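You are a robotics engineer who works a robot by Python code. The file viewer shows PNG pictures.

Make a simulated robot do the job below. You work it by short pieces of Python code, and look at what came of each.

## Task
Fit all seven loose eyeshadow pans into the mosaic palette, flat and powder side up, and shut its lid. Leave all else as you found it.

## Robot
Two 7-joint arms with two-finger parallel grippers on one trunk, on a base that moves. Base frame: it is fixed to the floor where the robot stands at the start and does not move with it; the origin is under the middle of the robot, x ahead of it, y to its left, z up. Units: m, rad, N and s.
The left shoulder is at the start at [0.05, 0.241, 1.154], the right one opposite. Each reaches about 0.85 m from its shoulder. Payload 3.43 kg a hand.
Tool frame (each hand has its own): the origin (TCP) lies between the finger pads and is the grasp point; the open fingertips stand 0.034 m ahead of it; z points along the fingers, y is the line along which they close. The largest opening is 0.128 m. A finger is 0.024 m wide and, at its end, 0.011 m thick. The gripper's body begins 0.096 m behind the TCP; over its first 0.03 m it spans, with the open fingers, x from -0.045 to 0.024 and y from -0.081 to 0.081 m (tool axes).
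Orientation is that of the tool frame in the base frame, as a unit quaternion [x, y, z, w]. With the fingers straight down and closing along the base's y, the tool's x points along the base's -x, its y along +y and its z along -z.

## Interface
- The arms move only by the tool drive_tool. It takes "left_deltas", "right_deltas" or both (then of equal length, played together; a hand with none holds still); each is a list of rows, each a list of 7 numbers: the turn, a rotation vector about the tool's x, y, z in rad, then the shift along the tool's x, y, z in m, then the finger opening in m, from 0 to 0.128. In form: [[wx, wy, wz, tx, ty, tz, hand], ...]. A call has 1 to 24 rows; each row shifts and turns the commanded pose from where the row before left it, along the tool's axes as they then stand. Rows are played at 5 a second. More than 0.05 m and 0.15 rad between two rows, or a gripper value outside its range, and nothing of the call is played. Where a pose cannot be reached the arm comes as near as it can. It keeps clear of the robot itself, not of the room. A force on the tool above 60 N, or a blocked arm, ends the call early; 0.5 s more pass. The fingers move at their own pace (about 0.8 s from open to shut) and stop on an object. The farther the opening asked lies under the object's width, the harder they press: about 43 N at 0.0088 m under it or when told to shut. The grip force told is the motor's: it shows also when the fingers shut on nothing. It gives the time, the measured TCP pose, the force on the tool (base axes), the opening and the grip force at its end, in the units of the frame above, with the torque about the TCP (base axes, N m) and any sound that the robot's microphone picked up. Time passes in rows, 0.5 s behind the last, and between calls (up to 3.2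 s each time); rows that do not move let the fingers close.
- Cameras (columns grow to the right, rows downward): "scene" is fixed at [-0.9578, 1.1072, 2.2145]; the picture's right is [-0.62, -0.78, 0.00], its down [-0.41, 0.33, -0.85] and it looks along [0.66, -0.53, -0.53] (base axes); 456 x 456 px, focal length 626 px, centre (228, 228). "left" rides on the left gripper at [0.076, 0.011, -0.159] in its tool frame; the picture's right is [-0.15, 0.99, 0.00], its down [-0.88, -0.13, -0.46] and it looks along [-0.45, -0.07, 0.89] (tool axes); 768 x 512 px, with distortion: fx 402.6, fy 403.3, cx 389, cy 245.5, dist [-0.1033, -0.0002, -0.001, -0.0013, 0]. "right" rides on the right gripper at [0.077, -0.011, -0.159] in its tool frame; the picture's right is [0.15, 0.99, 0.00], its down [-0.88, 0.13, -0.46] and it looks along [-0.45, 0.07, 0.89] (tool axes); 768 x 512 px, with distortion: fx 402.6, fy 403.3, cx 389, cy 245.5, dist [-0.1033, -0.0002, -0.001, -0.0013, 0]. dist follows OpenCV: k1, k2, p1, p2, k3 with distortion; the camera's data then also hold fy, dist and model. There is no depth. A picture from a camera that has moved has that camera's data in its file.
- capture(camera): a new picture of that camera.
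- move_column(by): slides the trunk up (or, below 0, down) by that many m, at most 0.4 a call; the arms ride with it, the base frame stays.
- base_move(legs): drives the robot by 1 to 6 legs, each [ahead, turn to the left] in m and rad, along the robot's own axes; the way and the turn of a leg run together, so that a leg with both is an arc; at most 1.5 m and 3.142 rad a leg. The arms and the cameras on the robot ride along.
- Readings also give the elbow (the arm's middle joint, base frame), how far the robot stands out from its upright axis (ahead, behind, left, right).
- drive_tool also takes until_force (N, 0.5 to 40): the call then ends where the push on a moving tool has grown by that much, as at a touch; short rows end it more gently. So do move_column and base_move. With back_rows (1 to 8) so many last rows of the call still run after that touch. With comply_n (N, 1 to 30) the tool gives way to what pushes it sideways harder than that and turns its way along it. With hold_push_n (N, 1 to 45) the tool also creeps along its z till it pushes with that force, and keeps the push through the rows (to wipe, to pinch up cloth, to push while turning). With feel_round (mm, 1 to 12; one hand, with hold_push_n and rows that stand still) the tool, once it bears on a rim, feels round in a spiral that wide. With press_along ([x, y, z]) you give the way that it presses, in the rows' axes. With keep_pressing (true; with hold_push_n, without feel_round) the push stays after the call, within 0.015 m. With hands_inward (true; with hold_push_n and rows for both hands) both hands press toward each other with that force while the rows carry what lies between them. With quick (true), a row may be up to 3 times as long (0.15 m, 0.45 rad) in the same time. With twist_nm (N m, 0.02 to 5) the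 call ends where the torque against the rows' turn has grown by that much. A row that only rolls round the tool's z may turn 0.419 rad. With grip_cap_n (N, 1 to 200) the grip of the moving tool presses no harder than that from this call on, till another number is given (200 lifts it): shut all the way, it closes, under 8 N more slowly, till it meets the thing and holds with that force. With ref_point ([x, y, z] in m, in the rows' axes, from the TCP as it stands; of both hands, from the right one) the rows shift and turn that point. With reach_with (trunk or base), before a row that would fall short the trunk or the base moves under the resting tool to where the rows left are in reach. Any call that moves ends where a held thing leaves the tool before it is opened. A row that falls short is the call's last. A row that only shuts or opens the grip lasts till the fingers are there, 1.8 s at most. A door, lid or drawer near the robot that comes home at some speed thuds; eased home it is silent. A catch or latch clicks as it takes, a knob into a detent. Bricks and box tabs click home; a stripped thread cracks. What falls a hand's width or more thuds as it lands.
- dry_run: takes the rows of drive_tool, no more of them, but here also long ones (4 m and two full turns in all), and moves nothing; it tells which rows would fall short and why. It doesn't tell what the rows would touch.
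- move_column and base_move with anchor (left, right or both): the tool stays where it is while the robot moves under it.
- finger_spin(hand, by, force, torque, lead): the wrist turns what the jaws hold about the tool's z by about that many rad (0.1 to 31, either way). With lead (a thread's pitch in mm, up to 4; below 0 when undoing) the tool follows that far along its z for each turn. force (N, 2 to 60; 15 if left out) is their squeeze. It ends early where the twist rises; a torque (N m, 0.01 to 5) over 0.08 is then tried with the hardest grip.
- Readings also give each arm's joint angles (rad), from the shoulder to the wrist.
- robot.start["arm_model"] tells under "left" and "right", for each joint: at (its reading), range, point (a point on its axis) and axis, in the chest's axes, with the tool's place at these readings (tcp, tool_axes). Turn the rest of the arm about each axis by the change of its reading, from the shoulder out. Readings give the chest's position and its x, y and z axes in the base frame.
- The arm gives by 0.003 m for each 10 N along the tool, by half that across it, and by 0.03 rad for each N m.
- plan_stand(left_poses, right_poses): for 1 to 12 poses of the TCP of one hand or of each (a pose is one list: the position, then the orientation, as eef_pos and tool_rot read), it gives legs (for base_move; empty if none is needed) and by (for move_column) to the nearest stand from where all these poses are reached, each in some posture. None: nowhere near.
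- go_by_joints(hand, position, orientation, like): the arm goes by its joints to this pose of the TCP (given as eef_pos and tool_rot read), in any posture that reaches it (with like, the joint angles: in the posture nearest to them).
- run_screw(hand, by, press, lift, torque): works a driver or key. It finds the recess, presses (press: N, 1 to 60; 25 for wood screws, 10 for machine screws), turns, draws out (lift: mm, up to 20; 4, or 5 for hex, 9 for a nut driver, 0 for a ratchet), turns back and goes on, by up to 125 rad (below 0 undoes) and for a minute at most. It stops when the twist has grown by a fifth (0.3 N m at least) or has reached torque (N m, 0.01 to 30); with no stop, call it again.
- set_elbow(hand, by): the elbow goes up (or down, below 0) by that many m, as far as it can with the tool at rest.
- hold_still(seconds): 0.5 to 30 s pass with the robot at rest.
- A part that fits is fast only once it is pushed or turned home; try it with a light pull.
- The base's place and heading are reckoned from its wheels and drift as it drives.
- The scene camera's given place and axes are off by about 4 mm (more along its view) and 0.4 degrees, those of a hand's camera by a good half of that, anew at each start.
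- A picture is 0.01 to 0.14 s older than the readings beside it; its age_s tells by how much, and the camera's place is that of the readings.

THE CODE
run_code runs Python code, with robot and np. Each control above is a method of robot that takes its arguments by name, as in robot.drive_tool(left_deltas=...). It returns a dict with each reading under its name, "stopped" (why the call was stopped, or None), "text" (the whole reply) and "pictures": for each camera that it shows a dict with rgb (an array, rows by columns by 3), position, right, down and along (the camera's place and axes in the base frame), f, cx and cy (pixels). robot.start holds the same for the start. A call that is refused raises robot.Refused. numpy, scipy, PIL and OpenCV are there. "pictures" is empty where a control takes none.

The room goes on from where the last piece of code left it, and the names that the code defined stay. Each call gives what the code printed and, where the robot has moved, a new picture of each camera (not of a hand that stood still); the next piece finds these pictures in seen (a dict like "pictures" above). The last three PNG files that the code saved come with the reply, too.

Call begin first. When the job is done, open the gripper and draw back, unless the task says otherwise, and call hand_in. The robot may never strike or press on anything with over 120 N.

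Request:
begin()

```text
The code runs in /workdir/runs/start0.
clock: 0.0
left_eef_pos: [0.4864, 0.1499, 1.0484]
left_tool_rot: [-0.001, 1.0, -0.001, 0.0]
left_force: [-1.1, -0.9, -0.4]
left_wrist_torque: [0.03, -0.02, 0.0]
left_grip_width: 0.1281
left_grasp_force: 0.1
left_joint angles: [1.799, 0.555, -1.482, 1.546, -1.377, 1.782, -2.121]
left_elbow: [0.318, 0.386, 1.2173]
right_eef_pos: [0.295, -0.2267, 1.036]
right_tool_rot: [0.0, 1.0, 0.001, 0.0]
right_force: [-0.3, 0.1, 0.1]
right_wrist_torque: [-0.02, 0.0, 0.0]
right_grip_width: 0.1281
right_grasp_force: 0.1
right_joint angles: [-0.283, 2.316, 0.613, 2.351, -0.897, 1.23, -2.14]
right_elbow: [0.1274, -0.4595, 1.3585]
trunk travel left (down, up): [-0.325, 0.076]
robot x, y, heading: [-0.0002, -0.0003, -0.002]
stands out: [0.533, 0.28, 0.452, 0.532]
chest position: [-0.0006, -0.0002, 1.1552]
chest axes: [[1.0, 0.0, 0.0], [0.0, 1.0, 0.0], [0.0, 0.0, 1.0]]
at 0 s; pictures: scene, right, left
```

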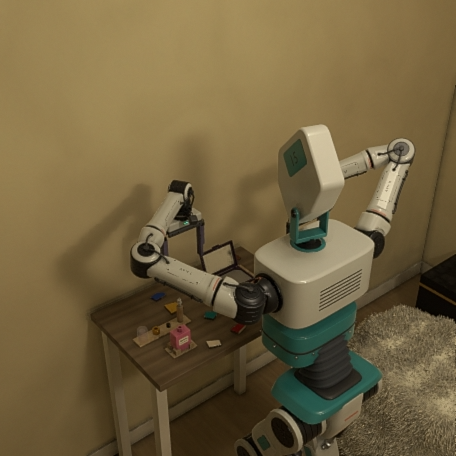

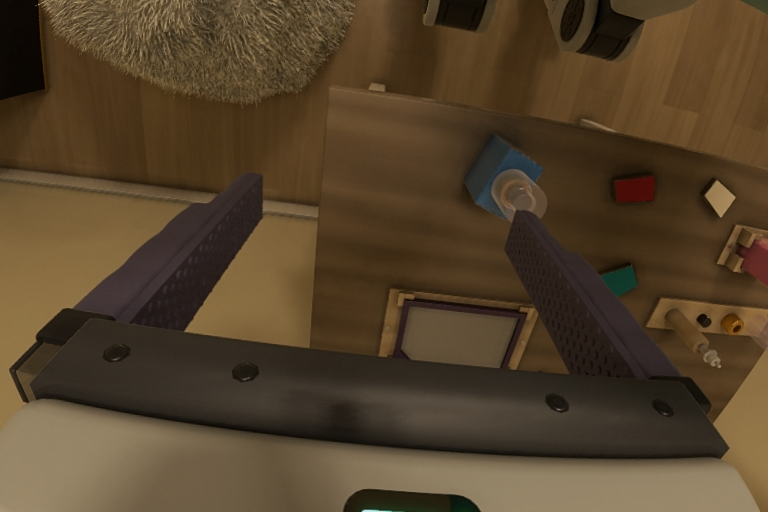

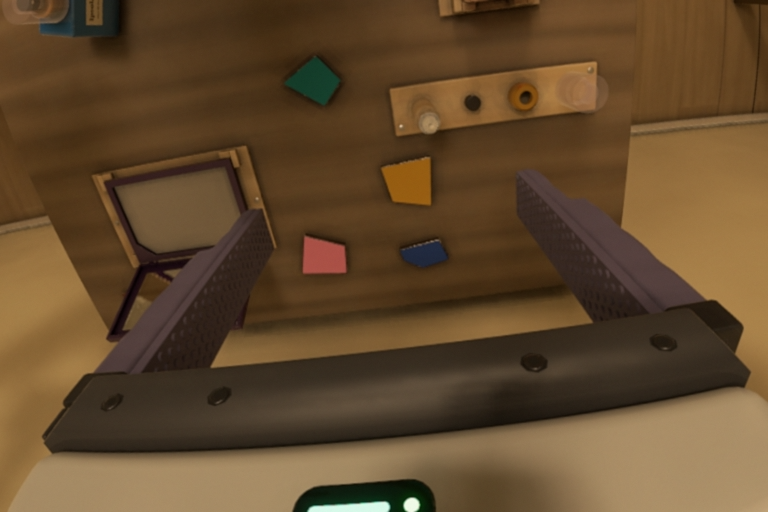

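```python
import cv2, numpy as np
from PIL import Image
print(robot.start.keys())
print(robot.start['text'])
print(robot.start['arm_model'])
for k,v in robot.start['pictures'].items():
    print(k,{a:(b if a!='rgb' else b.shape) for a,b in v.items()})
p=robot.start['pictures']
Image.fromarray(p['scene']['rgb'][200:420,70:290]).resize((1100,1100),Image.BICUBIC).save('a.png')
```

```text
dict_keys(['stopped', 'text', 'clock', 'left_eef_pos', 'left_tool_rot', 'left_force', 'left_wrist_torque', 'left_grip_width', 'left_grasp_force', 'left_joint angles', 'left_elbow', 'right_eef_pos', 'right_tool_rot', 'right_force', 'right_wrist_torque', 'right_grip_width', 'right_grasp_force', 'right_joint angles', 'right_elbow', 'trunk travel left (down, up)', 'robot x, y, heading', 'stands out', 'chest position', 'chest axes', 'pictures', 'arm_model'])
clock: 0.0
left_eef_pos: [0.4864, 0.1499, 1.0484]
left_tool_rot: [-0.001, 1.0, -0.001, 0.0]
left_force: [-1.1, -0.9, -0.4]
left_wrist_torque: [0.03, -0.02, 0.0]
left_grip_width: 0.1281
left_grasp_force: 0.1
left_joint angles: [1.799, 0.555, -1.482, 1.546, -1.377, 1.782, -2.121]
left_elbow: [0.318, 0.386, 1.2173]
right_eef_pos: [0.295, -0.2267, 1.036]
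right_tool_rot: [0.0, 1.0, 0.001, 0.0]
right_force: [-0.3, 0.1, 0.1]
right_wrist_torque: [-0.02, 0.0, 0.0]
right_grip_width: 0.1281
right_grasp_force: 0.1
right_joint angles: [-0.283, 2.316, 0.613, 2.351, -0.897, 1.23, -2.14]
right_elbow: [0.1274, -0.4595, 1.3585]
trunk travel left (down, up): [-0.325, 0.076]
robot x, y, heading: [-0.0002, -0.0003, -0.002]
stands out: [0.533, 0.28, 0.452, 0.532]
chest position: [-0.0006, -0.0002, 1.1552]
chest axes: [[1.0, 0.0, 0.0], [0.0, 1.0, 0.0], [0.0, 0.0, 1.0]]
{'left': {'at': [1.79943, 0.55501, -1.48231, 1.54619, -1.37759, 1.78198, -2.12023], 'range': [[-1.15192, 2.96706], [-0.40143, 2.56563], [-2.56563, 2.56563], [0.03491, 2.51327], [-2.86234, 2.86234], [-2.00713, 2.00713], [-3.00197, 3.00197]], 'point': [[0.05, 0.1767, 0.0], [0.05, 0.2411, 0.0], [0.127, 0.2902, 0.0179], [0.3164, 0.3876, 0.0638], [0.3818, 0.3185, 0.0877], [0.4862, 0.1485, 0.1305], [0.4862, 0.1485, 0.0755]], 'axis': [[0.0, -1.0, 0.0], [-0.2267, 0.0, 0.974], [-0.8277, -0.527, -0.1927], [0.2712, -0.0751, -0.9596], [-0.5114, 0.8333, -0.2098], [0.8523, 0.5231, -0.0001], [0.0, 0.0002, 1.0]], 'slides': [False, False, False, False, False, False, False], 'tcp': [0.4862, 0.1485, -0.1055], 'tool_axes': [[-1.0, -0.0011, 0.0], [-0.0011, 1.0, -0.0002], [0.0, -0.0002, -1.0]]}, 'right': {'at': [-0.28222, 2.31658, 0.61226, 2.35183, -0.89745, 1.23028, -2.14047], 'range': [[-1.15192, 2.96706], [-0.40143, 2.56563], [-2.56563, 2.56563], [0.03491, 2.51327], [-2.86234, 2.86234], [-2.00713, 2.00713], [-3.00197, 3.00197]], 'point': [[0.05, -0.1768, 0.0], [0.05, -0.2412, 0.0], [0.0676, -0.3095, 0.0606], [0.1267, -0.461, 0.2056], [0.1909, -0.3898, 0.1854], [0.2947, -0.2278, 0.1175], [0.2947, -0.2277, 0.0625]], 'axis': [[0.0, -1.0, 0.0], [-0.9604, 0.0, 0.2786], [0.189, -0.7345, 0.6517], [-0.3846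, 0.5553, 0.7374], [0.5087, 0.7941, -0.3327], [-0.842, 0.5395, 0.0004], [0.0004, 0.0014, -1.0]], 'slides': [False, False, False, False, False, False, False], 'tcp': [0.2948, -0.2274, -0.1185], 'tool_axes': [[-1.0, 0.0002, -0.0004], [0.0002, 1.0, 0.0014], [0.0004, 0.0014, -1.0]]}}
scene {'position': array([-0.9578,  1.1072,  2.2145]), 'right': array([-0.6241, -0.7814,  0.    ]), 'down': array([-0.412 ,  0.3291, -0.8497]), 'along': array([ 0.6639, -0.5303, -0.5273]), 'f': 626.4, 'cx': 228.0, 'cy': 228.0, 'age_s': 0.106, 'rgb': (456, 456, 3)}
right {'position': array([ 0.2181, -0.2397,  1.1946]), 'right': array([-1.470e-01,  9.892e-01,  9.000e-04]), 'down': array([0.8807, 0.1304, 0.4554]), 'along': array([ 0.4503,  0.0677, -0.8903]), 'f': 402.6, 'cx': 389.0, 'cy': 245.5, 'fy': 403.3, 'dist': array([-0.1033, -0.0002, -0.001 , -0.0013,  0.    ]), 'model': 'radial', 'age_s': 0.025, 'rgb': (512, 768, 3)}
left {'position': array([0.4075, 0.1586, 1.2076]), 'right': array([ 0.144 ,  0.9896, -0.0012]), 'down': array([ 0.8808, -0.1276,  0.456 ]), 'along': array([ 0.4511, -0.0668, -0.89  ]), 'f': 402.6, 'cx': 389.0, 'cy': 245.5, 'fy': 403.3, 'dist': array([-0.1033, -0.0002, -0.001 , -0.0013,  0.    ]), 'model': 'radial', 'age_s': 0.053, 'rgb': (512, 768, 3)}
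at 0 s; pictures: a.png
```

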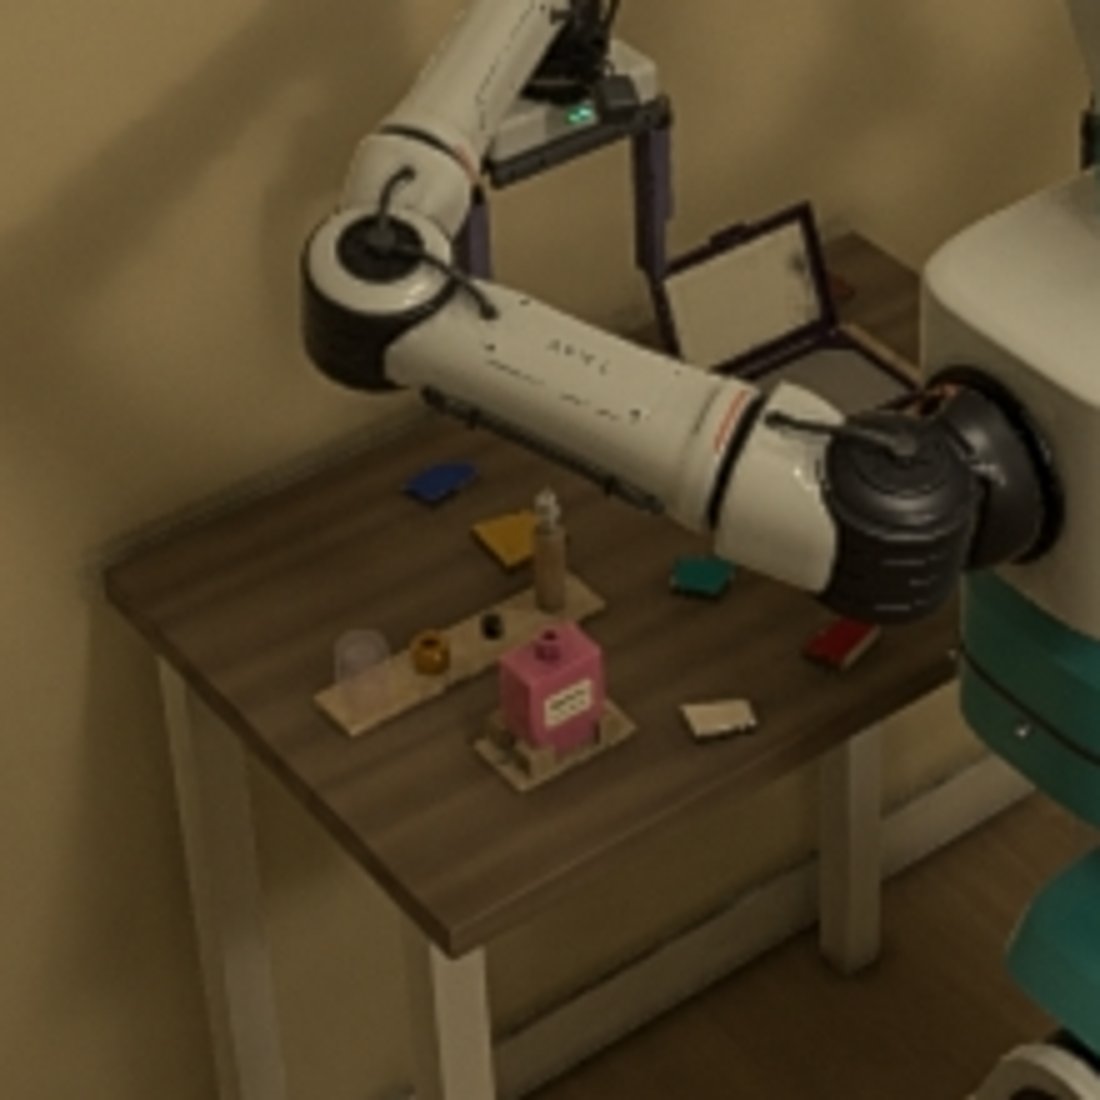

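```python
from scipy.spatial.transform import Rotation as Rot
def KD(c):
    K=np.array([[c['f'],0,c['cx']],[0,c.get('fy',c['f']),c['cy']],[0,0,1.]])
    return K,np.array(c.get('dist',np.zeros(5)),float)
def Rc(c):
    M=np.stack([c['right'],c['down'],c['along']],1)
    u,s,vt=np.linalg.svd(M); return u@vt
def ray(c,px):
    K,D=KD(c); px=np.array(px,float).reshape(-1,1,2)
    n=cv2.undistortPointsIter(px,K,D,None,None,(3,50,1e-10)).reshape(-1,2)
    d=np.c_[n,np.ones(len(n))]@Rc(c).T
    return d/np.linalg.norm(d,axis=1,keepdims=True)
def onz(c,px,z):
    d=ray(c,px); t=(z-c['position'][2])/d[:,2]
    return c['position']+d*t[:,None]
def proj(c,P):
    K,D=KD(c); P=np.array(P,float).reshape(-1,3)
    q=(P-c['position'])@Rc(c)
    return cv2.projectPoints(q,np.zeros(3),np.zeros(3),K,D)[0].reshape(-1,2)
def tri(obs):
    A=np.zeros((3,3));b=np.zeros(3)
    for c,px in obs:
        d=ray(c,px)[0];M=np.eye(3)-np.outer(d,d);A+=M;b+=M@c['position']
    P=np.linalg.solve(A,b)
    return P,[np.round(proj(c,P)[0]-px,1) for c,px in obs]
np.set_printoptions(precision=4,suppress=True,linewidth=160)
L0,R0,S0=p['left'],p['right'],p['scene']
print(tri([(L0,(314,80)),(R0,(620,279))]))
print(tri([(L0,(473,102)),(R0,(704,320))]))
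print(tri([(L0,(390,89)),(R0,(660,297))]))
print(tri([(L0,(314,80)),(S0,(70+702/5,200+575/5))]))
print(tri([(R0,(635,189)),(S0,(70+840/5,200+640/5))]))
print(tri([(L0,(429,122)),(R0,(714,360)),(S0,(70+546/5,200+495/5))]))
for n,px in dict(teal=(314,80),yel=(408,181),pink=(324,257),blue=(424,253),c1=(106,181),c2=(229,158),c3=(137,263),tc=(621,285)).items(): print(n,onz(L0,px,0.76))
for n,px in dict(red=(635,189),cream=(719,198),tc=(329,87),c1=(403,300),c2=(524,315)).items(): print(n,onz(R0,px,0.76))
print(onz(S0,[(70+840/5,200+288/5),(70+855/5,200+232/5),(70+105/5,200+570/5),(70+452/5,200+930/5)],0.76))
```

```text
(array([0.4284, 0.0807, 0.7881]), [array([ 0.1, -0.5]), array([-0.2,  0.3])])
(array([0.4715, 0.2333, 0.7927]), [array([-0.,  0.]), array([ 0., -0.])])
(array([0.4488, 0.1532, 0.784 ]), [array([ 0. , -0.1]), array([-0.,  0.])])
(array([0.4292, 0.0791, 0.7806]), [array([0.1, 0. ]), array([ 0., -0.])])
(array([0.313 , 0.0506, 0.7856]), [array([-0.5, -2.2]), array([-0.6, -0.4])])
(array([0.4697, 0.1812, 0.8783]), [array([-0.5,  0.7]), array([ 0.4, -0.8]), array([-0.1, -0.1])])
teal [[0.4302 0.0752 0.76  ]]
yel [[0.5547 0.1589 0.76  ]]
pink [[0.6388 0.0409 0.76  ]]
blue [[0.6512 0.1672 0.76  ]]
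c1 [[ 0.4977 -0.2041  0.76  ]]
c2 [[ 0.4969 -0.0402  0.76  ]]
c3 [[ 0.6123 -0.2121  0.76  ]]
tc [[0.7405 0.4316 0.76  ]]
red [[0.3213 0.0706 0.76  ]]
cream [[0.3122 0.1916 0.76  ]]
tc [[ 0.2669 -0.2941  0.76  ]]
c1 [[ 0.5142 -0.1768  0.76  ]]
c2 [[ 0.5156 -0.0101  0.76  ]]
[[ 0.6685 -0.2441  0.76  ]
 [ 0.7248 -0.3067  0.76  ]
 [ 0.7223  0.3975  0.76  ]
 [ 0.2726  0.3954  0.76  ]]
at 0 s; pictures: none, as the robot has not moved
```

```python
ST={'r':robot.start}
GR={'left':0.128,'right':0.128}
def upd(r): ST['r']=r; return r
def pose(h):
    r=ST['r']; return np.array(r[h+'_eef_pos'],float),Rot.from_quat(r[h+'_tool_rot'])
RD=Rot.from_quat([0,1,0,0])
def down(yaw=0,pitch=0,roll=0):
    # yaw about base z (deg); pitch about tool y ; roll about tool x
    return Rot.from_euler('z',yaw,degrees=True)*RD*Rot.from_euler('y',pitch,degrees=True)*Rot.from_euler('x',roll,degrees=True)
def mkrows(p0,R0,p1,R1,g,step=0.03,astep=0.12,nmin=1):
    rv=(R0.inv()*R1).as_rotvec(); d=np.array(p1)-p0
    n=max(nmin,int(np.ceil(np.linalg.norm(d)/step)),int(np.ceil(np.linalg.norm(rv)/astep)))
    rows=[];R=R0
    for i in range(n):
        rows.append([*(rv/n),*R.inv().apply(d/n),g]); R=R*Rot.from_rotvec(rv/n)
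    return [[float(x) for x in r] for r in rows]
def brief(h,r=None):
    r=r or ST['r']; P,R=pose(h)
    e=(R*RD.inv()).as_euler('ZYX',degrees=True)
    print(h,'pos',P,'ypr',np.round(e,2),'F',r[h+'_force'],'T',r[h+'_wrist_torque'],'w',r[h+'_grip_width'],'gf',r[h+'_grasp_force'],'stop',r['stopped'],'t',r['clock'])
def goto(h,P=None,R=None,g=None,step=0.03,astep=0.12,quiet=False,tail=0,**kw):
    p0,R0=pose(h)
    P=p0 if P is None else np.array(P,float); R=R0 if R is None else R
    if g is not None: GR[h]=g
    rows=mkrows(p0,R0,P,R,GR[h],step,astep)+[[0,0,0,0,0,0,GR[h]]]*tail
    for i in range(0,len(rows),24):
        r=upd(robot.drive_tool(**{h+'_deltas':rows[i:i+24]},**kw))
        if r['stopped']: break
    if not quiet: brief(h)
    return r
def cap(h):
    r=robot.capture(camera=h); return r['pictures'][h]
def save(c,name,box=None,s=1,gain=1.0):
    im=c['rgb'] if isinstance(c,dict) else c
    if box: im=im[box[1]:box[3],box[0]:box[2]]
    im=np.clip(im.astype(float)*gain,0,255).astype(np.uint8)
    Image.fromarray(im).resize((int(im.shape[1]*s),int(im.shape[0]*s)),Image.BICUBIC).save(name)
r=goto('left',[0.56,0.02,1.06],down(0))
print(r['text'])
print(type(r['left_eef_pos']),r['left_eef_pos'],r['left_tool_rot'])
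V={'L0':L0,'R0':R0}
V['L1']=cap('left')
```

```text
left pos [0.5588 0.0207 1.0604] ypr [0.   0.11 0.11] F [0.4, -1.5, 0.4] T [0.01, 0.01, 0.0] w 0.1281 gf 0.0 stop None t 1.5
clock: 1.5
left_eef_pos: [0.5588, 0.0207, 1.0604]
left_tool_rot: [0.0, 1.0, 0.001, -0.001]
left_force: [0.4, -1.5, 0.4]
left_wrist_torque: [0.01, 0.01, 0.0]
left_grip_width: 0.1281
left_grasp_force: 0.0
left_joint angles: [1.813, 0.012, -1.504, 0.831, -1.433, 1.789, -2.3]
left_elbow: [0.3532, 0.2246, 1.2319]
right_eef_pos: [0.2949, -0.2267, 1.036]
right_tool_rot: [0.0, 1.0, 0.0, 0.0]
right_force: [0.7, -0.5, -0.6]
right_wrist_torque: [-0.02, 0.0, -0.01]
right_grip_width: 0.1281
right_grasp_force: 0.1
right_joint angles: [-0.283, 2.318, 0.613, 2.353, -0.897, 1.23, -2.14]
right_elbow: [0.1274, -0.4595, 1.3585]
left joints allow a turn about the tool's z of: [0.698, -5.411]
trunk travel left (down, up): [-0.325, 0.076]
robot x, y, heading: [-0.0002, -0.0003, -0.002]
stands out: [0.609, 0.28, 0.293, 0.531]
chest position: [-0.0007, -0.0001, 1.1552]
chest axes: [[1.0, 0.0001, 0.0001], [-0.0001, 1.0, -0.0002], [-0.0001, 0.0002, 1.0]]
<class 'list'> [0.5588, 0.0207, 1.0604] [0.0, 1.0, 0.001, -0.001]
at 2 s; pictures: scene, left
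```

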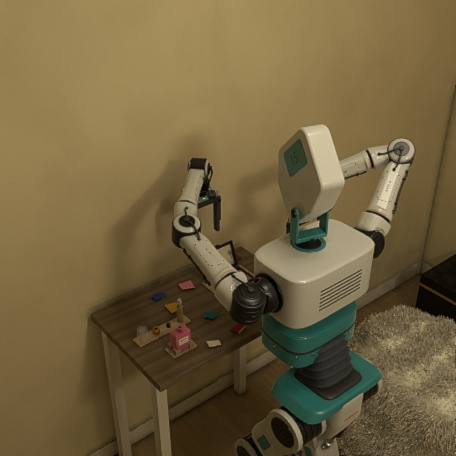

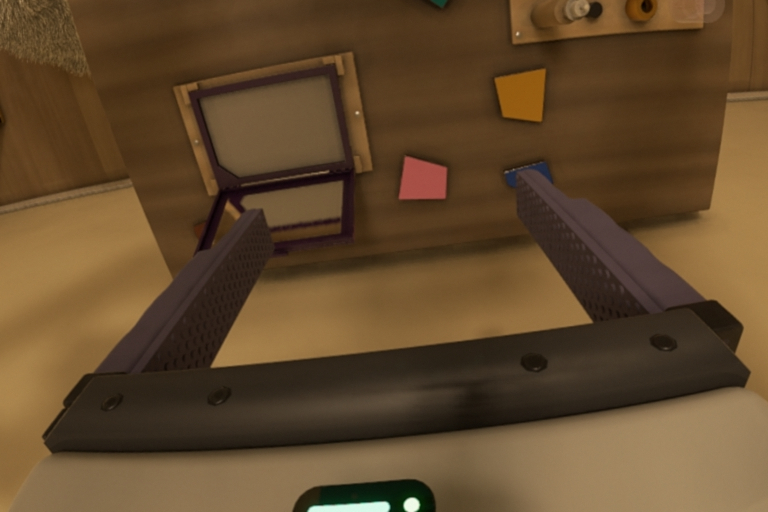

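```python
goto('left',[0.45,0.22,1.06],down(0))
V['L2']=cap('left')
goto('right',[0.56,-0.24,1.04],down(0))
V['R1']=cap('right')
print(ST['r']['text'])
```

```text
left pos [0.4514 0.2182 1.0583] ypr [0. 0. 0.] F [0.0, -0.9, 1.0] T [0.0, 0.02, 0.02] w 0.1281 gf 0.1 stop None t 3.6
right pos [ 0.5583 -0.2424  1.0405] ypr [0.   0.   0.11] F [0.3, 0.8, 0.0] T [0.0, 0.01, 0.0] w 0.1281 gf 0.0 stop None t 5.9
clock: 5.9
left_eef_pos: [0.4513, 0.218, 1.0582]
left_tool_rot: [-0.001, 1.0, 0.0, -0.001]
left_force: [0.4, 0.5, 0.1]
left_wrist_torque: [0.0, 0.0, -0.04]
left_grip_width: 0.1281
left_grasp_force: 0.1
left_joint angles: [1.866, 0.792, -1.518, 1.73, -1.319, 1.794, -2.168]
left_elbow: [0.2701, 0.4443, 1.2253]
right_eef_pos: [0.5583, -0.2424, 1.0405]
right_tool_rot: [0.0, 1.0, 0.001, 0.0]
right_force: [0.3, 0.8, 0.0]
right_wrist_torque: [0.0, 0.01, 0.0]
right_grip_width: 0.1281
right_grasp_force: 0.0
right_joint angles: [-1.168, 2.56, 1.265, 1.22, -1.23, 1.616, -2.546]
right_elbow: [0.2989, -0.3949, 1.2537]
right joints allow a turn about the tool's z of: [0.0, 0.0]
trunk travel left (down, up): [-0.325, 0.076]
robot x, y, heading: [-0.0002, -0.0003, -0.002]
stands out: [0.606, 0.28, 0.511, 0.465]
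chest position: [-0.0004, 0.0002, 1.1551]
chest axes: [[1.0, 0.0, 0.0001], [0.0, 1.0, -0.0001], [-0.0001, 0.0001, 1.0]]
at 6 s; pictures: scene, right, left
```

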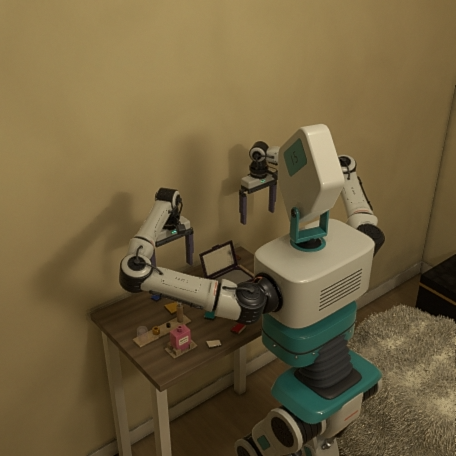

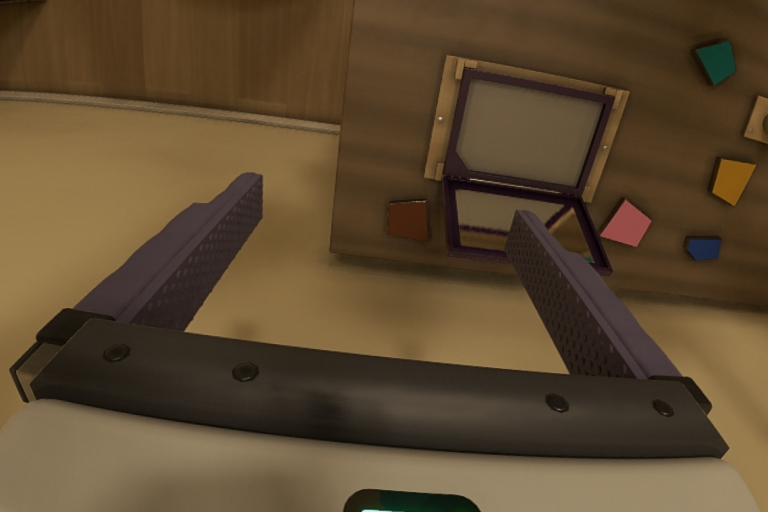

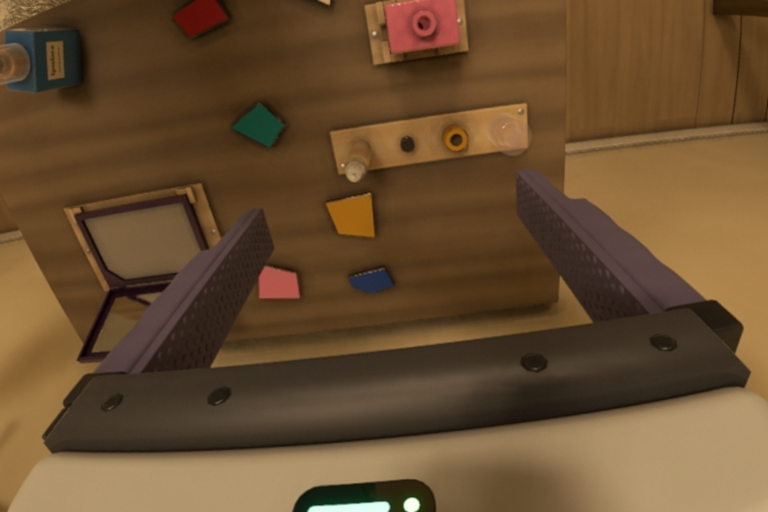

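```python
c=V['R1']
save(c,'a.png',(370,30,768,300),3,1.6)
save(V['L1'],'b.png',(160,30,580,280),3,1.5)
print(tri([(V['R1'],(447,256)),(V['L2'],(79,359))]))
print(tri([(V['R1'],(611,273)),(V['L1'],(352,240))]))
print(tri([(V['R1'],(440,118)),(V['L1'],(186,137))]))
print(tri([(V['R1'],(605,147)),(V['L1'],(357,113))]))
print(tri([(V['R1'],(465,68)),(V['L1'],(189,92))]))
print(tri([(V['R1'],(614,96)),(V['L1'],(335,64))]))
print(tri([(V['R0'],(524,197)),(V['L2'],(2,62))]))
print(onz(c,[(408,219),(331,251),(768,310)],0.785))
```

```text
(array([ 0.6381, -0.18  ,  0.8935]), [array([-0.1, -2.6]), array([0.5, 1.8])])
(array([ 0.6364, -0.024 ,  0.8929]), [array([ 0. , -0.2]), array([0. , 0.2])])
(array([ 0.5381, -0.1943,  0.7973]), [array([ 0.7, -3.5]), array([0.7, 3.2])])
(array([ 0.5428, -0.0101,  0.7827]), [array([ 0.1, -0.5]), array([0.1, 0.5])])
(array([ 0.4919, -0.1787,  0.79  ]), [array([ 0.2, -0.8]), array([0.2, 0.7])])
(array([ 0.4909, -0.0228,  0.789 ]), [array([ 0. , -0.1]), array([0. , 0.1])])
(array([ 0.3161, -0.1102,  0.8792]), [array([-0.1,  0.2]), array([ 0. , -0.3])])
[[ 0.6569 -0.2061  0.785 ]
 [ 0.7098 -0.288   0.785 ]
 [ 0.7179  0.3445  0.785 ]]
at 6 s; pictures: a.png, b.png
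```

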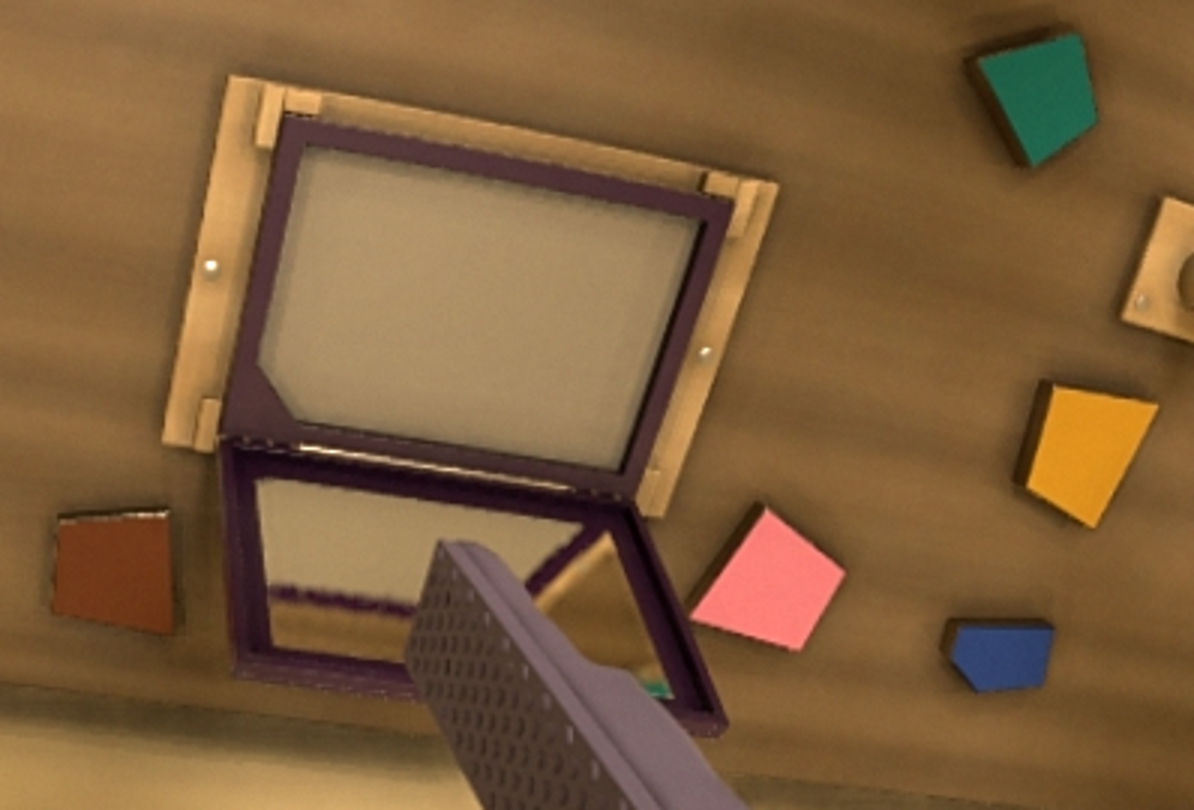

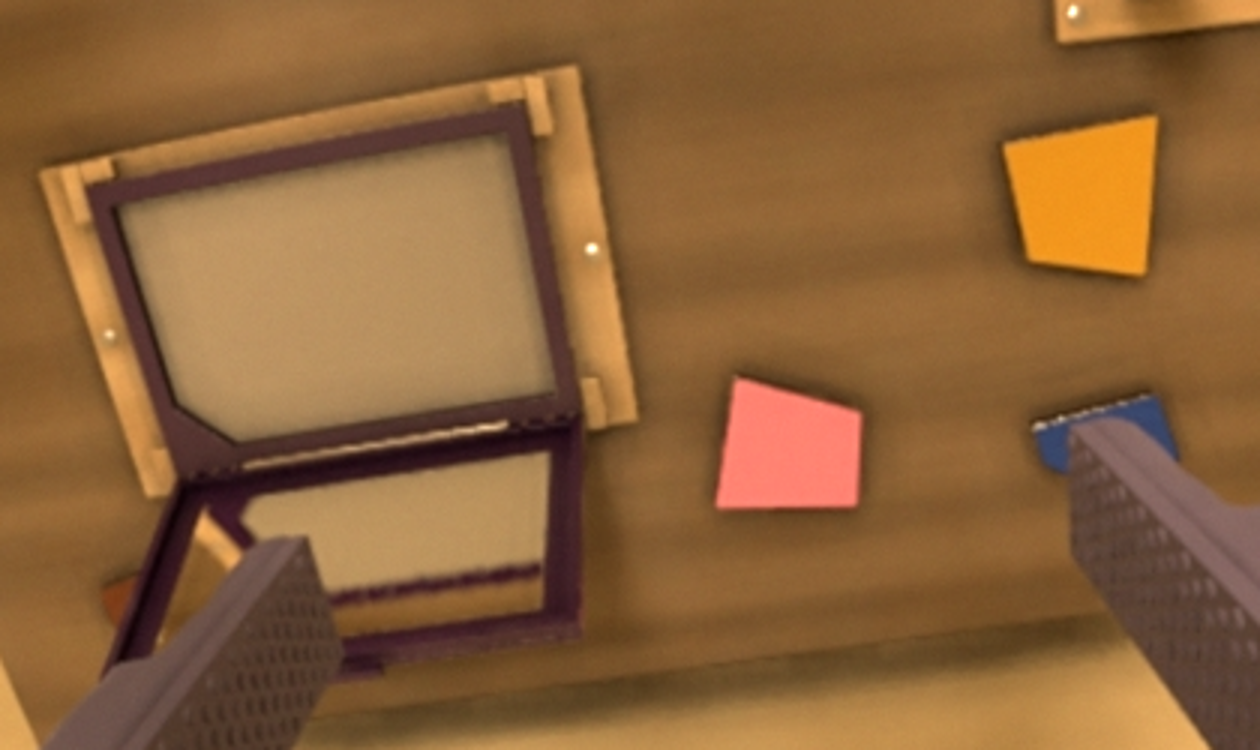

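```python
from scipy.optimize import least_squares
AM=robot.start['arm_model']
def fk(h,q,chest=None,allp=False):
    m=AM[h]; chest=np.array(ST['r']['chest position']) if chest is None else np.array(chest)
    R=np.eye(3);t=np.zeros(3);pts=[]
    for i in range(7):
        a=np.array(m['axis'][i]);a/=np.linalg.norm(a);pt=np.array(m['point'][i])
        pts.append(R@pt+t+chest)
        Ri=Rot.from_rotvec(a*(q[i]-m['at'][i])).as_matrix()
        t=R@(pt-Ri@pt)+t;R=R@Ri
    P=R@np.array(m['tcp'])+t+chest;Rt=Rot.from_matrix(R@np.array(m['tool_axes']).T)
    return (P,Rt,np.array(pts)) if allp else (P,Rt)
def ik(h,P,R,q0,chest=None,w=0.002):
    lo,hi=np.array(AM[h]['range']).T
    def f(q):
        p_,R_=fk(h,q,chest); return np.r_[p_-P,0.3*(R_*R.inv()).as_rotvec(),w*(q-q0)]
    s=least_squares(f,np.clip(q0,lo+.03,hi-.03),bounds=(lo+.02,hi-.02))
    return s.x,np.linalg.norm(s.fun[:6])
print(fk('right',ST['r']['right_joint angles'])[0],fk('left',ST['r']['left_joint angles'])[0])
qL=np.array(AM['left']['at'])
P,R,pts=fk('right',qL,allp=True);print(P,R.as_quat(),pts)
for P in [(0.55,-0.1,0.82),(0.43,0.08,0.82),(0.31,0.05,0.82),(0.3,0.17,0.82),(0.657,-0.206,0.82),(0.35,-0.35,1.08)]:
    q,e=ik('right',np.array(P),down(0),qL);print(P,q,round(e,4),fk('right',q,allp=True)[2][3])
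print('baseboard',onz(V['R1'],[(200,106),(200,120),(20,92),(20,101)],0.0),onz(V['R1'],[(200,106),(200,120)],0.1))
print('base',onz(V['R0'],[(425,25),(470,31),(492,10)],0.06),onz(V['R0'],[(377,87)],0.0),onz(V['R0'],[(600,60)],0.5))
```

```text
[ 0.5582 -0.2428  1.0394] [0.4515 0.2181 1.0589]
[ 0.4857 -0.1482  1.0495] [ 0.0005  1.      0.0002 -0.0002] [[ 0.0496 -0.1766  1.1551]
 [ 0.0496 -0.241   1.1551]
 [ 0.1266 -0.29    1.173 ]
 [ 0.316  -0.3874  1.219 ]
 [ 0.3814 -0.3184  1.2428]
 [ 0.4857 -0.1484  1.2855]
 [ 0.4857 -0.1483  1.2305]]
(0.55, -0.1, 0.82) [ 1.4333  0.3068 -1.673   1.1794 -1.6388  1.3885 -2.2562] 0.0 [ 0.348  -0.3156  1.1118]
(0.43, 0.08, 0.82) [ 1.4172 -0.0464 -1.7013  1.3138 -1.6897  1.4138 -1.7621] 0.0 [ 0.3543 -0.2068  1.1053]
(0.31, 0.05, 0.82) [ 1.3627  0.0795 -1.7083  1.8338 -1.8123  1.4792 -1.362 ] 0.0 [ 0.3529 -0.2458  1.0883]
(0.3, 0.17, 0.82) [ 1.386  -0.3162 -1.7359  1.4055 -1.7281  1.438  -1.395 ] 0.0 [ 0.3325 -0.1258  1.0989]
(0.657, -0.206, 0.82) [ 1.4133  0.0396 -1.6186  0.1966 -1.5502  1.3969 -2.982 ] 0.0044 [ 0.3561 -0.2333  1.1055]
(0.35, -0.35, 1.08) [ 1.8943  1.2928 -1.3785  2.0224 -1.2516  1.9769 -2.3371] 0.0 [ 0.1469 -0.5337  1.1918]
baseboard [[ 0.7185 -0.7759  0.    ]
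 [ 0.7596 -0.7774  0.    ]
 [ 0.726  -1.3849  0.    ]
 [ 0.7547 -1.3899  0.    ]] [[ 0.6988 -0.7324  0.1   ]
 [ 0.7365 -0.7338  0.1   ]]
base [[ 0.1578 -0.1548  0.06  ]
 [ 0.1528 -0.0382  0.06  ]
 [ 0.0942  0.0067  0.06  ]] [[ 0.3331 -0.2554  0.    ]] [[0.1803 0.1069 0.5   ]]
at 6 s; pictures: none, as the robot has not moved
```

```python
goto('right',[0.38,-0.36,1.10],down(0))
print(ST['r']['right_joint angles'])
q,e=ik('right',np.array([0.38,-0.36,1.08]),down(0),qL);print(q,e)
try:
    r=upd(robot.go_by_joints(hand='right',position=[0.38,-0.36,1.08],orientation=[0,1,0,0],like=[float(x) for x in q]))
    print(r['text'])
except robot.Refused as ex: print(ex)
```

```text
right pos [ 0.3799 -0.3596  1.1018] ypr [ 0.   -0.11  0.  ] F [-0.1, -0.7, -0.4] T [0.02, 0.0, 0.0] w 0.1281 gf 0.1 stop None t 8.0
[-0.618, 1.967, 1.023, 1.871, -1.147, 1.801, -2.494]
[ 1.8817  1.242  -1.3976  1.907  -1.3055  1.9733 -2.4134] 1.6546383524224014e-05
clock: 13.1
left_eef_pos: [0.4516, 0.2179, 1.0582]
left_tool_rot: [-0.001, 1.0, 0.0, -0.001]
left_force: [0.3, -0.4, 0.2]
left_wrist_torque: [-0.02, -0.02, -0.01]
left_grip_width: 0.1281
left_grasp_force: 0.1
left_joint angles: [1.871, 0.792, -1.527, 1.731, -1.318, 1.787, -2.169]
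left_elbow: [0.2716, 0.4487, 1.2271]
right_eef_pos: [0.3792, -0.3606, 1.0805]
right_tool_rot: [-0.001, 1.0, 0.003, 0.0]
right_force: [0.3, 0.4, -0.5]
right_wrist_torque: [-0.01, -0.03, 0.02]
right_grip_width: 0.1281
right_grasp_force: 0.0
right_joint angles: [1.812, 1.241, -1.321, 1.908, -1.318, 1.986, -2.412]
right_elbow: [0.1651, -0.5261, 1.1892]
trunk travel left (down, up): [-0.325, 0.076]
robot x, y, heading: [-0.0002, -0.0003, -0.002]
stands out: [0.499, 0.28, 0.511, 0.593]
chest position: [0.0007, -0.0007, 1.1566]
chest axes: [[1.0, 0.0, -0.0001], [0.0, 1.0, 0.0], [0.0001, 0.0, 1.0]]
at 13 s; pictures: scene, right
```

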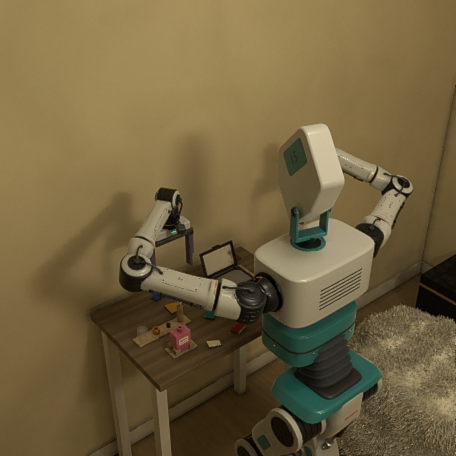

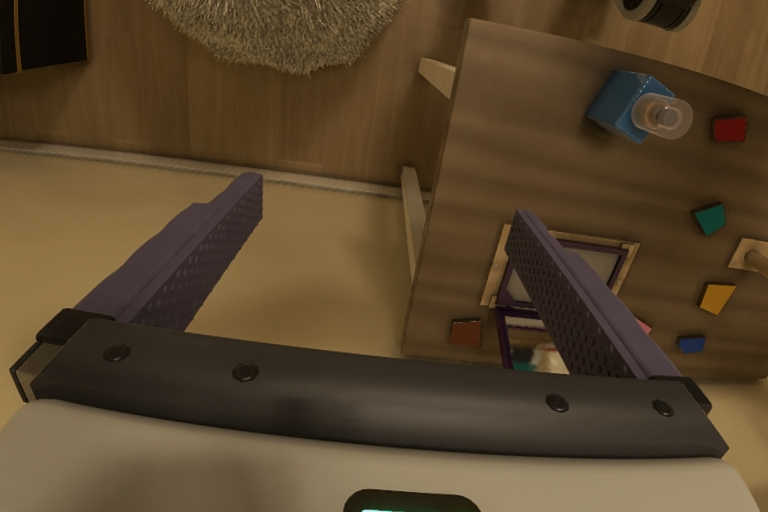

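```python
V['R2']=seen['right']
print(tri([(V['R0'],(524,202)),(V['R2'],(668,118))]))
print(tri([(V['R0'],(545,205)),(V['R2'],(692,120))]))
r=upd(robot.base_move(legs=[[0.07,0.0]]))
print(r['text'])
```

```text
(array([ 0.3171, -0.1126,  0.8872]), [array([-0.3, -0.6]), array([0.3, 0.5])])
(array([ 0.3126, -0.1009,  0.9031]), [array([0.3, 0.4]), array([-0.2, -0.4])])
clock: 14.4
left_eef_pos: [0.5212, 0.2168, 1.0588]
left_tool_rot: [0.0, 1.0, 0.0, -0.001]
left_force: [0.8, -0.2, -0.3]
left_wrist_torque: [0.01, 0.02, 0.02]
left_grip_width: 0.1281
left_grasp_force: 0.1
left_joint angles: [1.871, 0.792, -1.527, 1.731, -1.318, 1.787, -2.169]
left_elbow: [0.3384, 0.4471, 1.2259]
right_eef_pos: [0.4487, -0.3614, 1.0799]
right_tool_rot: [0.0, 1.0, -0.001, -0.002]
right_force: [0.4, 0.5, 0.2]
right_wrist_torque: [-0.02, 0.01, 0.0]
right_grip_width: 0.1281
right_grasp_force: 0.1
right_joint angles: [1.857, 1.241, -1.377, 1.908, -1.312, 1.974, -2.414]
right_elbow: [0.2291, -0.529, 1.1953]
trunk travel left (down, up): [-0.328, 0.073]
robot x, y, heading: [0.0668, 0.0002, -0.005]
stands out: [0.5, 0.28, 0.511, 0.593]
chest position: [0.0687, -0.0003, 1.1571]
chest axes: [[1.0, -0.0016, -0.0006], [0.0016, 1.0, 0.0], [0.0006, 0.0, 1.0]]
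at 14 s; pictures: scene, right, left
```

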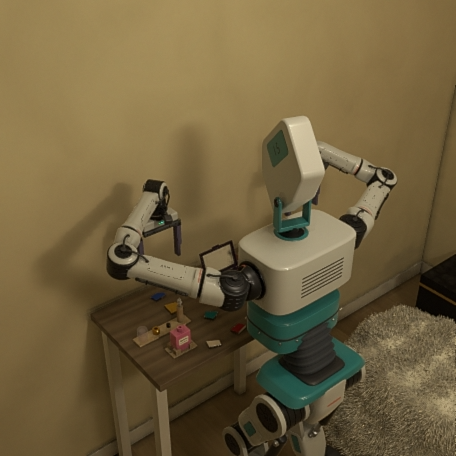

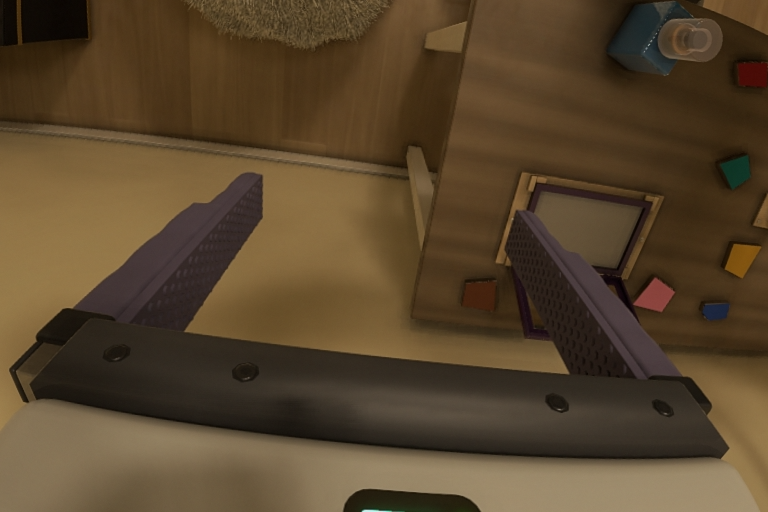

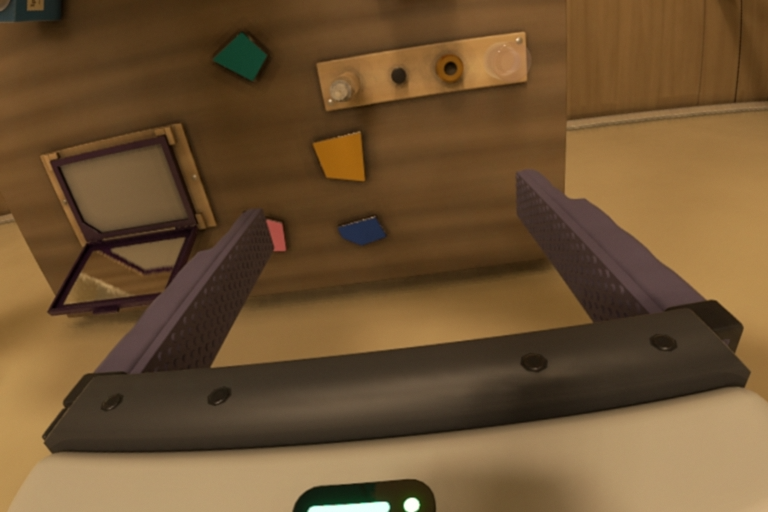

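```python
VR=[];VL=[]
def snap(h,store=True):
    robot.hold_still(seconds=0.5)
    r=robot.capture(camera=h); c=dict(r['pictures'][h])
    if h+'_eef_pos' in r: upd(r)
    c['tcp'],c['Rt']=pose(h); c['h']=h
    if store: (VR if h=='right' else VL).append(c)
    return c
goto('left',[0.45,0.27,1.08],down(0))
goto('right',[0.56,-0.1,1.0],down(0)); c=snap('right')
print(robot.capture(camera='right').keys())
goto('right',[0.57,-0.1,0.88],down(0)); c=snap('right')
print(c['position'],c['tcp'],c['Rt'].inv().apply(c['position']-c['tcp']))
save(c,'a.png',(200,0,600,300),3,1.6)
```

```text
left pos [0.4505 0.2708 1.0826] ypr [ 0.   -0.11  0.  ] F [0.7, 0.8, 1.1] T [0.0, 0.02, 0.0] w 0.1281 gf 0.1 stop None t 15.6
right pos [ 0.5592 -0.1011  1.0012] ypr [-0.11  0.34 -0.11] F [0.2, -0.6, 0.5] T [-0.02, -0.01, 0.0] w 0.1281 gf 0.0 stop None t 18.0
dict_keys(['stopped', 'text', 'taken', 'pictures'])
right pos [ 0.5726 -0.0988  0.8787] ypr [ 0.11 -0.46  0.23] F [1.0, 0.7, -0.5] T [-0.01, 0.0, 0.02] w 0.1281 gf 0.1 stop None t 19.8
[ 0.4944 -0.1121  1.0376] [ 0.5726 -0.0988  0.8787] [ 0.077  -0.0125 -0.1596]
at 20 s; pictures: scene, right, left, a.png
```

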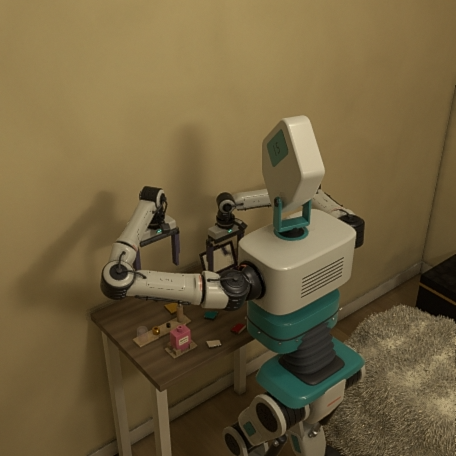

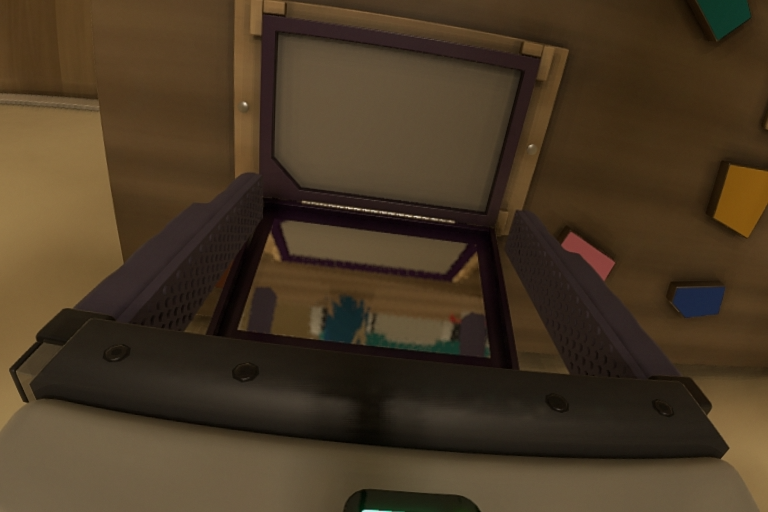

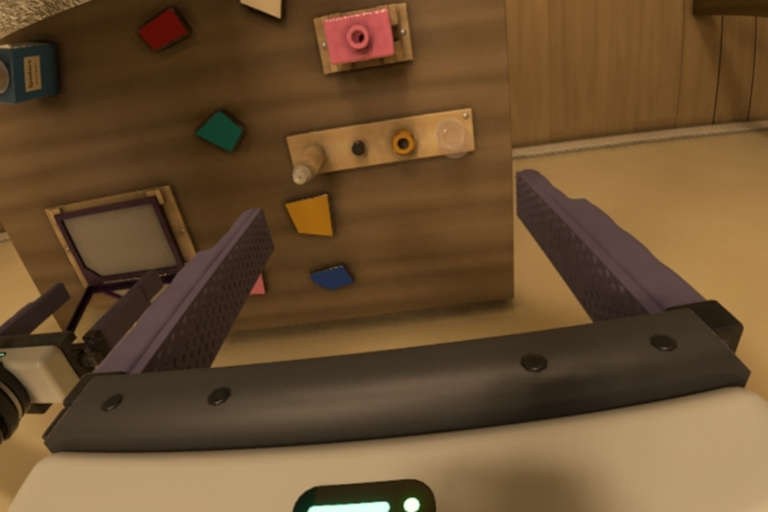

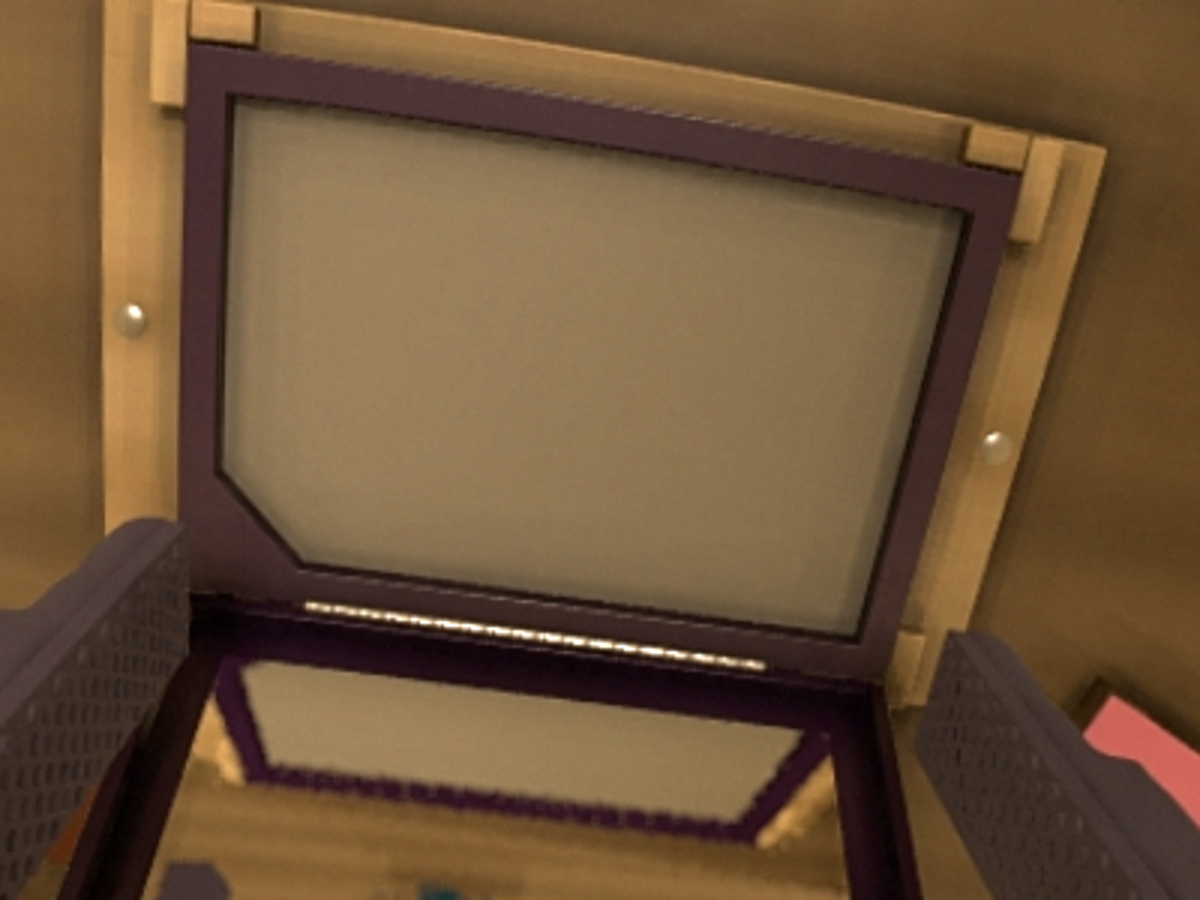

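```python
def snap(h,store=True,wait=0.5):
    upd(robot.hold_still(seconds=wait))
    r=robot.capture(camera=h); c=dict(r['pictures'][h])
    c['tcp'],c['Rt']=pose(h); c['h']=h; c['w']=ST['r'][h+'_grip_width']
    if store: (VR if h=='right' else VL).append(c)
    return c
VR.pop();c=snap('right');brief('right')
def mount(c): return c['Rt'].inv().apply(c['position']-c['tcp']),(c['Rt'].inv()*Rot.from_matrix(Rc(c))).as_rotvec()
print(mount(c))
goto('right',[0.55,-0.1,0.96],down(0)); c=snap('right');brief('right');print(mount(c))
for yaw,P in [(-45,[0.55,-0.10,0.96]),(-90,[0.54,-0.11,0.96]),(-135,[0.52,-0.11,0.96]),(-180,[0.51,-0.1,0.96])]:
    goto('right',P,down(yaw),quiet=True); c=snap('right');brief('right');print(mount(c),ST['r']['right_joint angles'])
Image.fromarray(np.vstack([np.hstack([VR[-4]['rgb'],VR[-3]['rgb']]),np.hstack([VR[-2]['rgb'],VR[-1]['rgb']])])).save('a.png')
```

```text
right pos [ 0.5724 -0.0995  0.8793] ypr [ 0.11 -0.57  0.34] F [0.1, 0.2, 0.3] T [-0.01, -0.03, -0.01] w 0.1281 gf 0.1 stop None t 20.8
(array([ 0.0763, -0.0116, -0.1592]), array([-0.3888, -0.3385,  1.3963]))
right pos [ 0.5499 -0.0984  0.9595] ypr [0. 0. 0.] F [0.2, 0.4, -0.2] T [-0.02, 0.0, 0.02] w 0.1281 gf 0.1 stop None t 21.9
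right pos [ 0.5495 -0.0982  0.9593] ypr [-0.    0.11 -0.11] F [-0.7, 0.6, -0.1] T [0.02, 0.01, -0.01] w 0.1281 gf 0.1 stop None t 22.4
(array([ 0.0764, -0.0119, -0.158 ]), array([-0.3869, -0.3359,  1.3964]))
right pos [ 0.5509 -0.0998  0.9596] ypr [-44.92   0.06  -0.15] F [0.5, 0.6, 1.3] T [0.02, 0.01, 0.01] w 0.1281 gf 0.1 stop None t 24.7
(array([ 0.0768, -0.0118, -0.1603]), array([-0.3878, -0.337 ,  1.3974])) [1.646, 0.461, -1.552, 1.585, -1.499, 1.625, -1.232]
right pos [ 0.5393 -0.1099  0.9607] ypr [-90.     0.    -0.16] F [0.1, 0.8, 0.3] T [-0.01, 0.0, 0.0] w 0.1281 gf 0.1 stop None t 27.0
(array([ 0.0758, -0.0128, -0.1598]), array([-0.39  , -0.3353,  1.3954])) [1.653, 0.508, -1.557, 1.653, -1.492, 1.62, -0.426]
right pos [ 0.5197 -0.1112  0.9597] ypr [-135.44    0.11    0.04] F [-0.3, -0.1, 0.1] T [-0.01, -0.02, 0.02] w 0.1281 gf 0.0 stop None t 29.3
(array([ 0.0761, -0.0123, -0.1589]), array([-0.392 , -0.3354,  1.3913])) [1.676, 0.538, -1.587, 1.744, -1.478, 1.592, 0.424]
right pos [ 0.5095 -0.0987  0.961 ] ypr [-179.66   -0.      0.11] F [-0.8, -0.5, -0.3] T [0.0, -0.05, 0.0] w 0.1281 gf 0.0 stop None t 31.6
(array([ 0.0749, -0.0117, -0.1582]), array([-0.3899, -0.3341,  1.3975])) [1.712, 0.51, -1.618, 1.766, -1.449, 1.571, 1.248]
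at 32 s; pictures: scene, right, a.png
```

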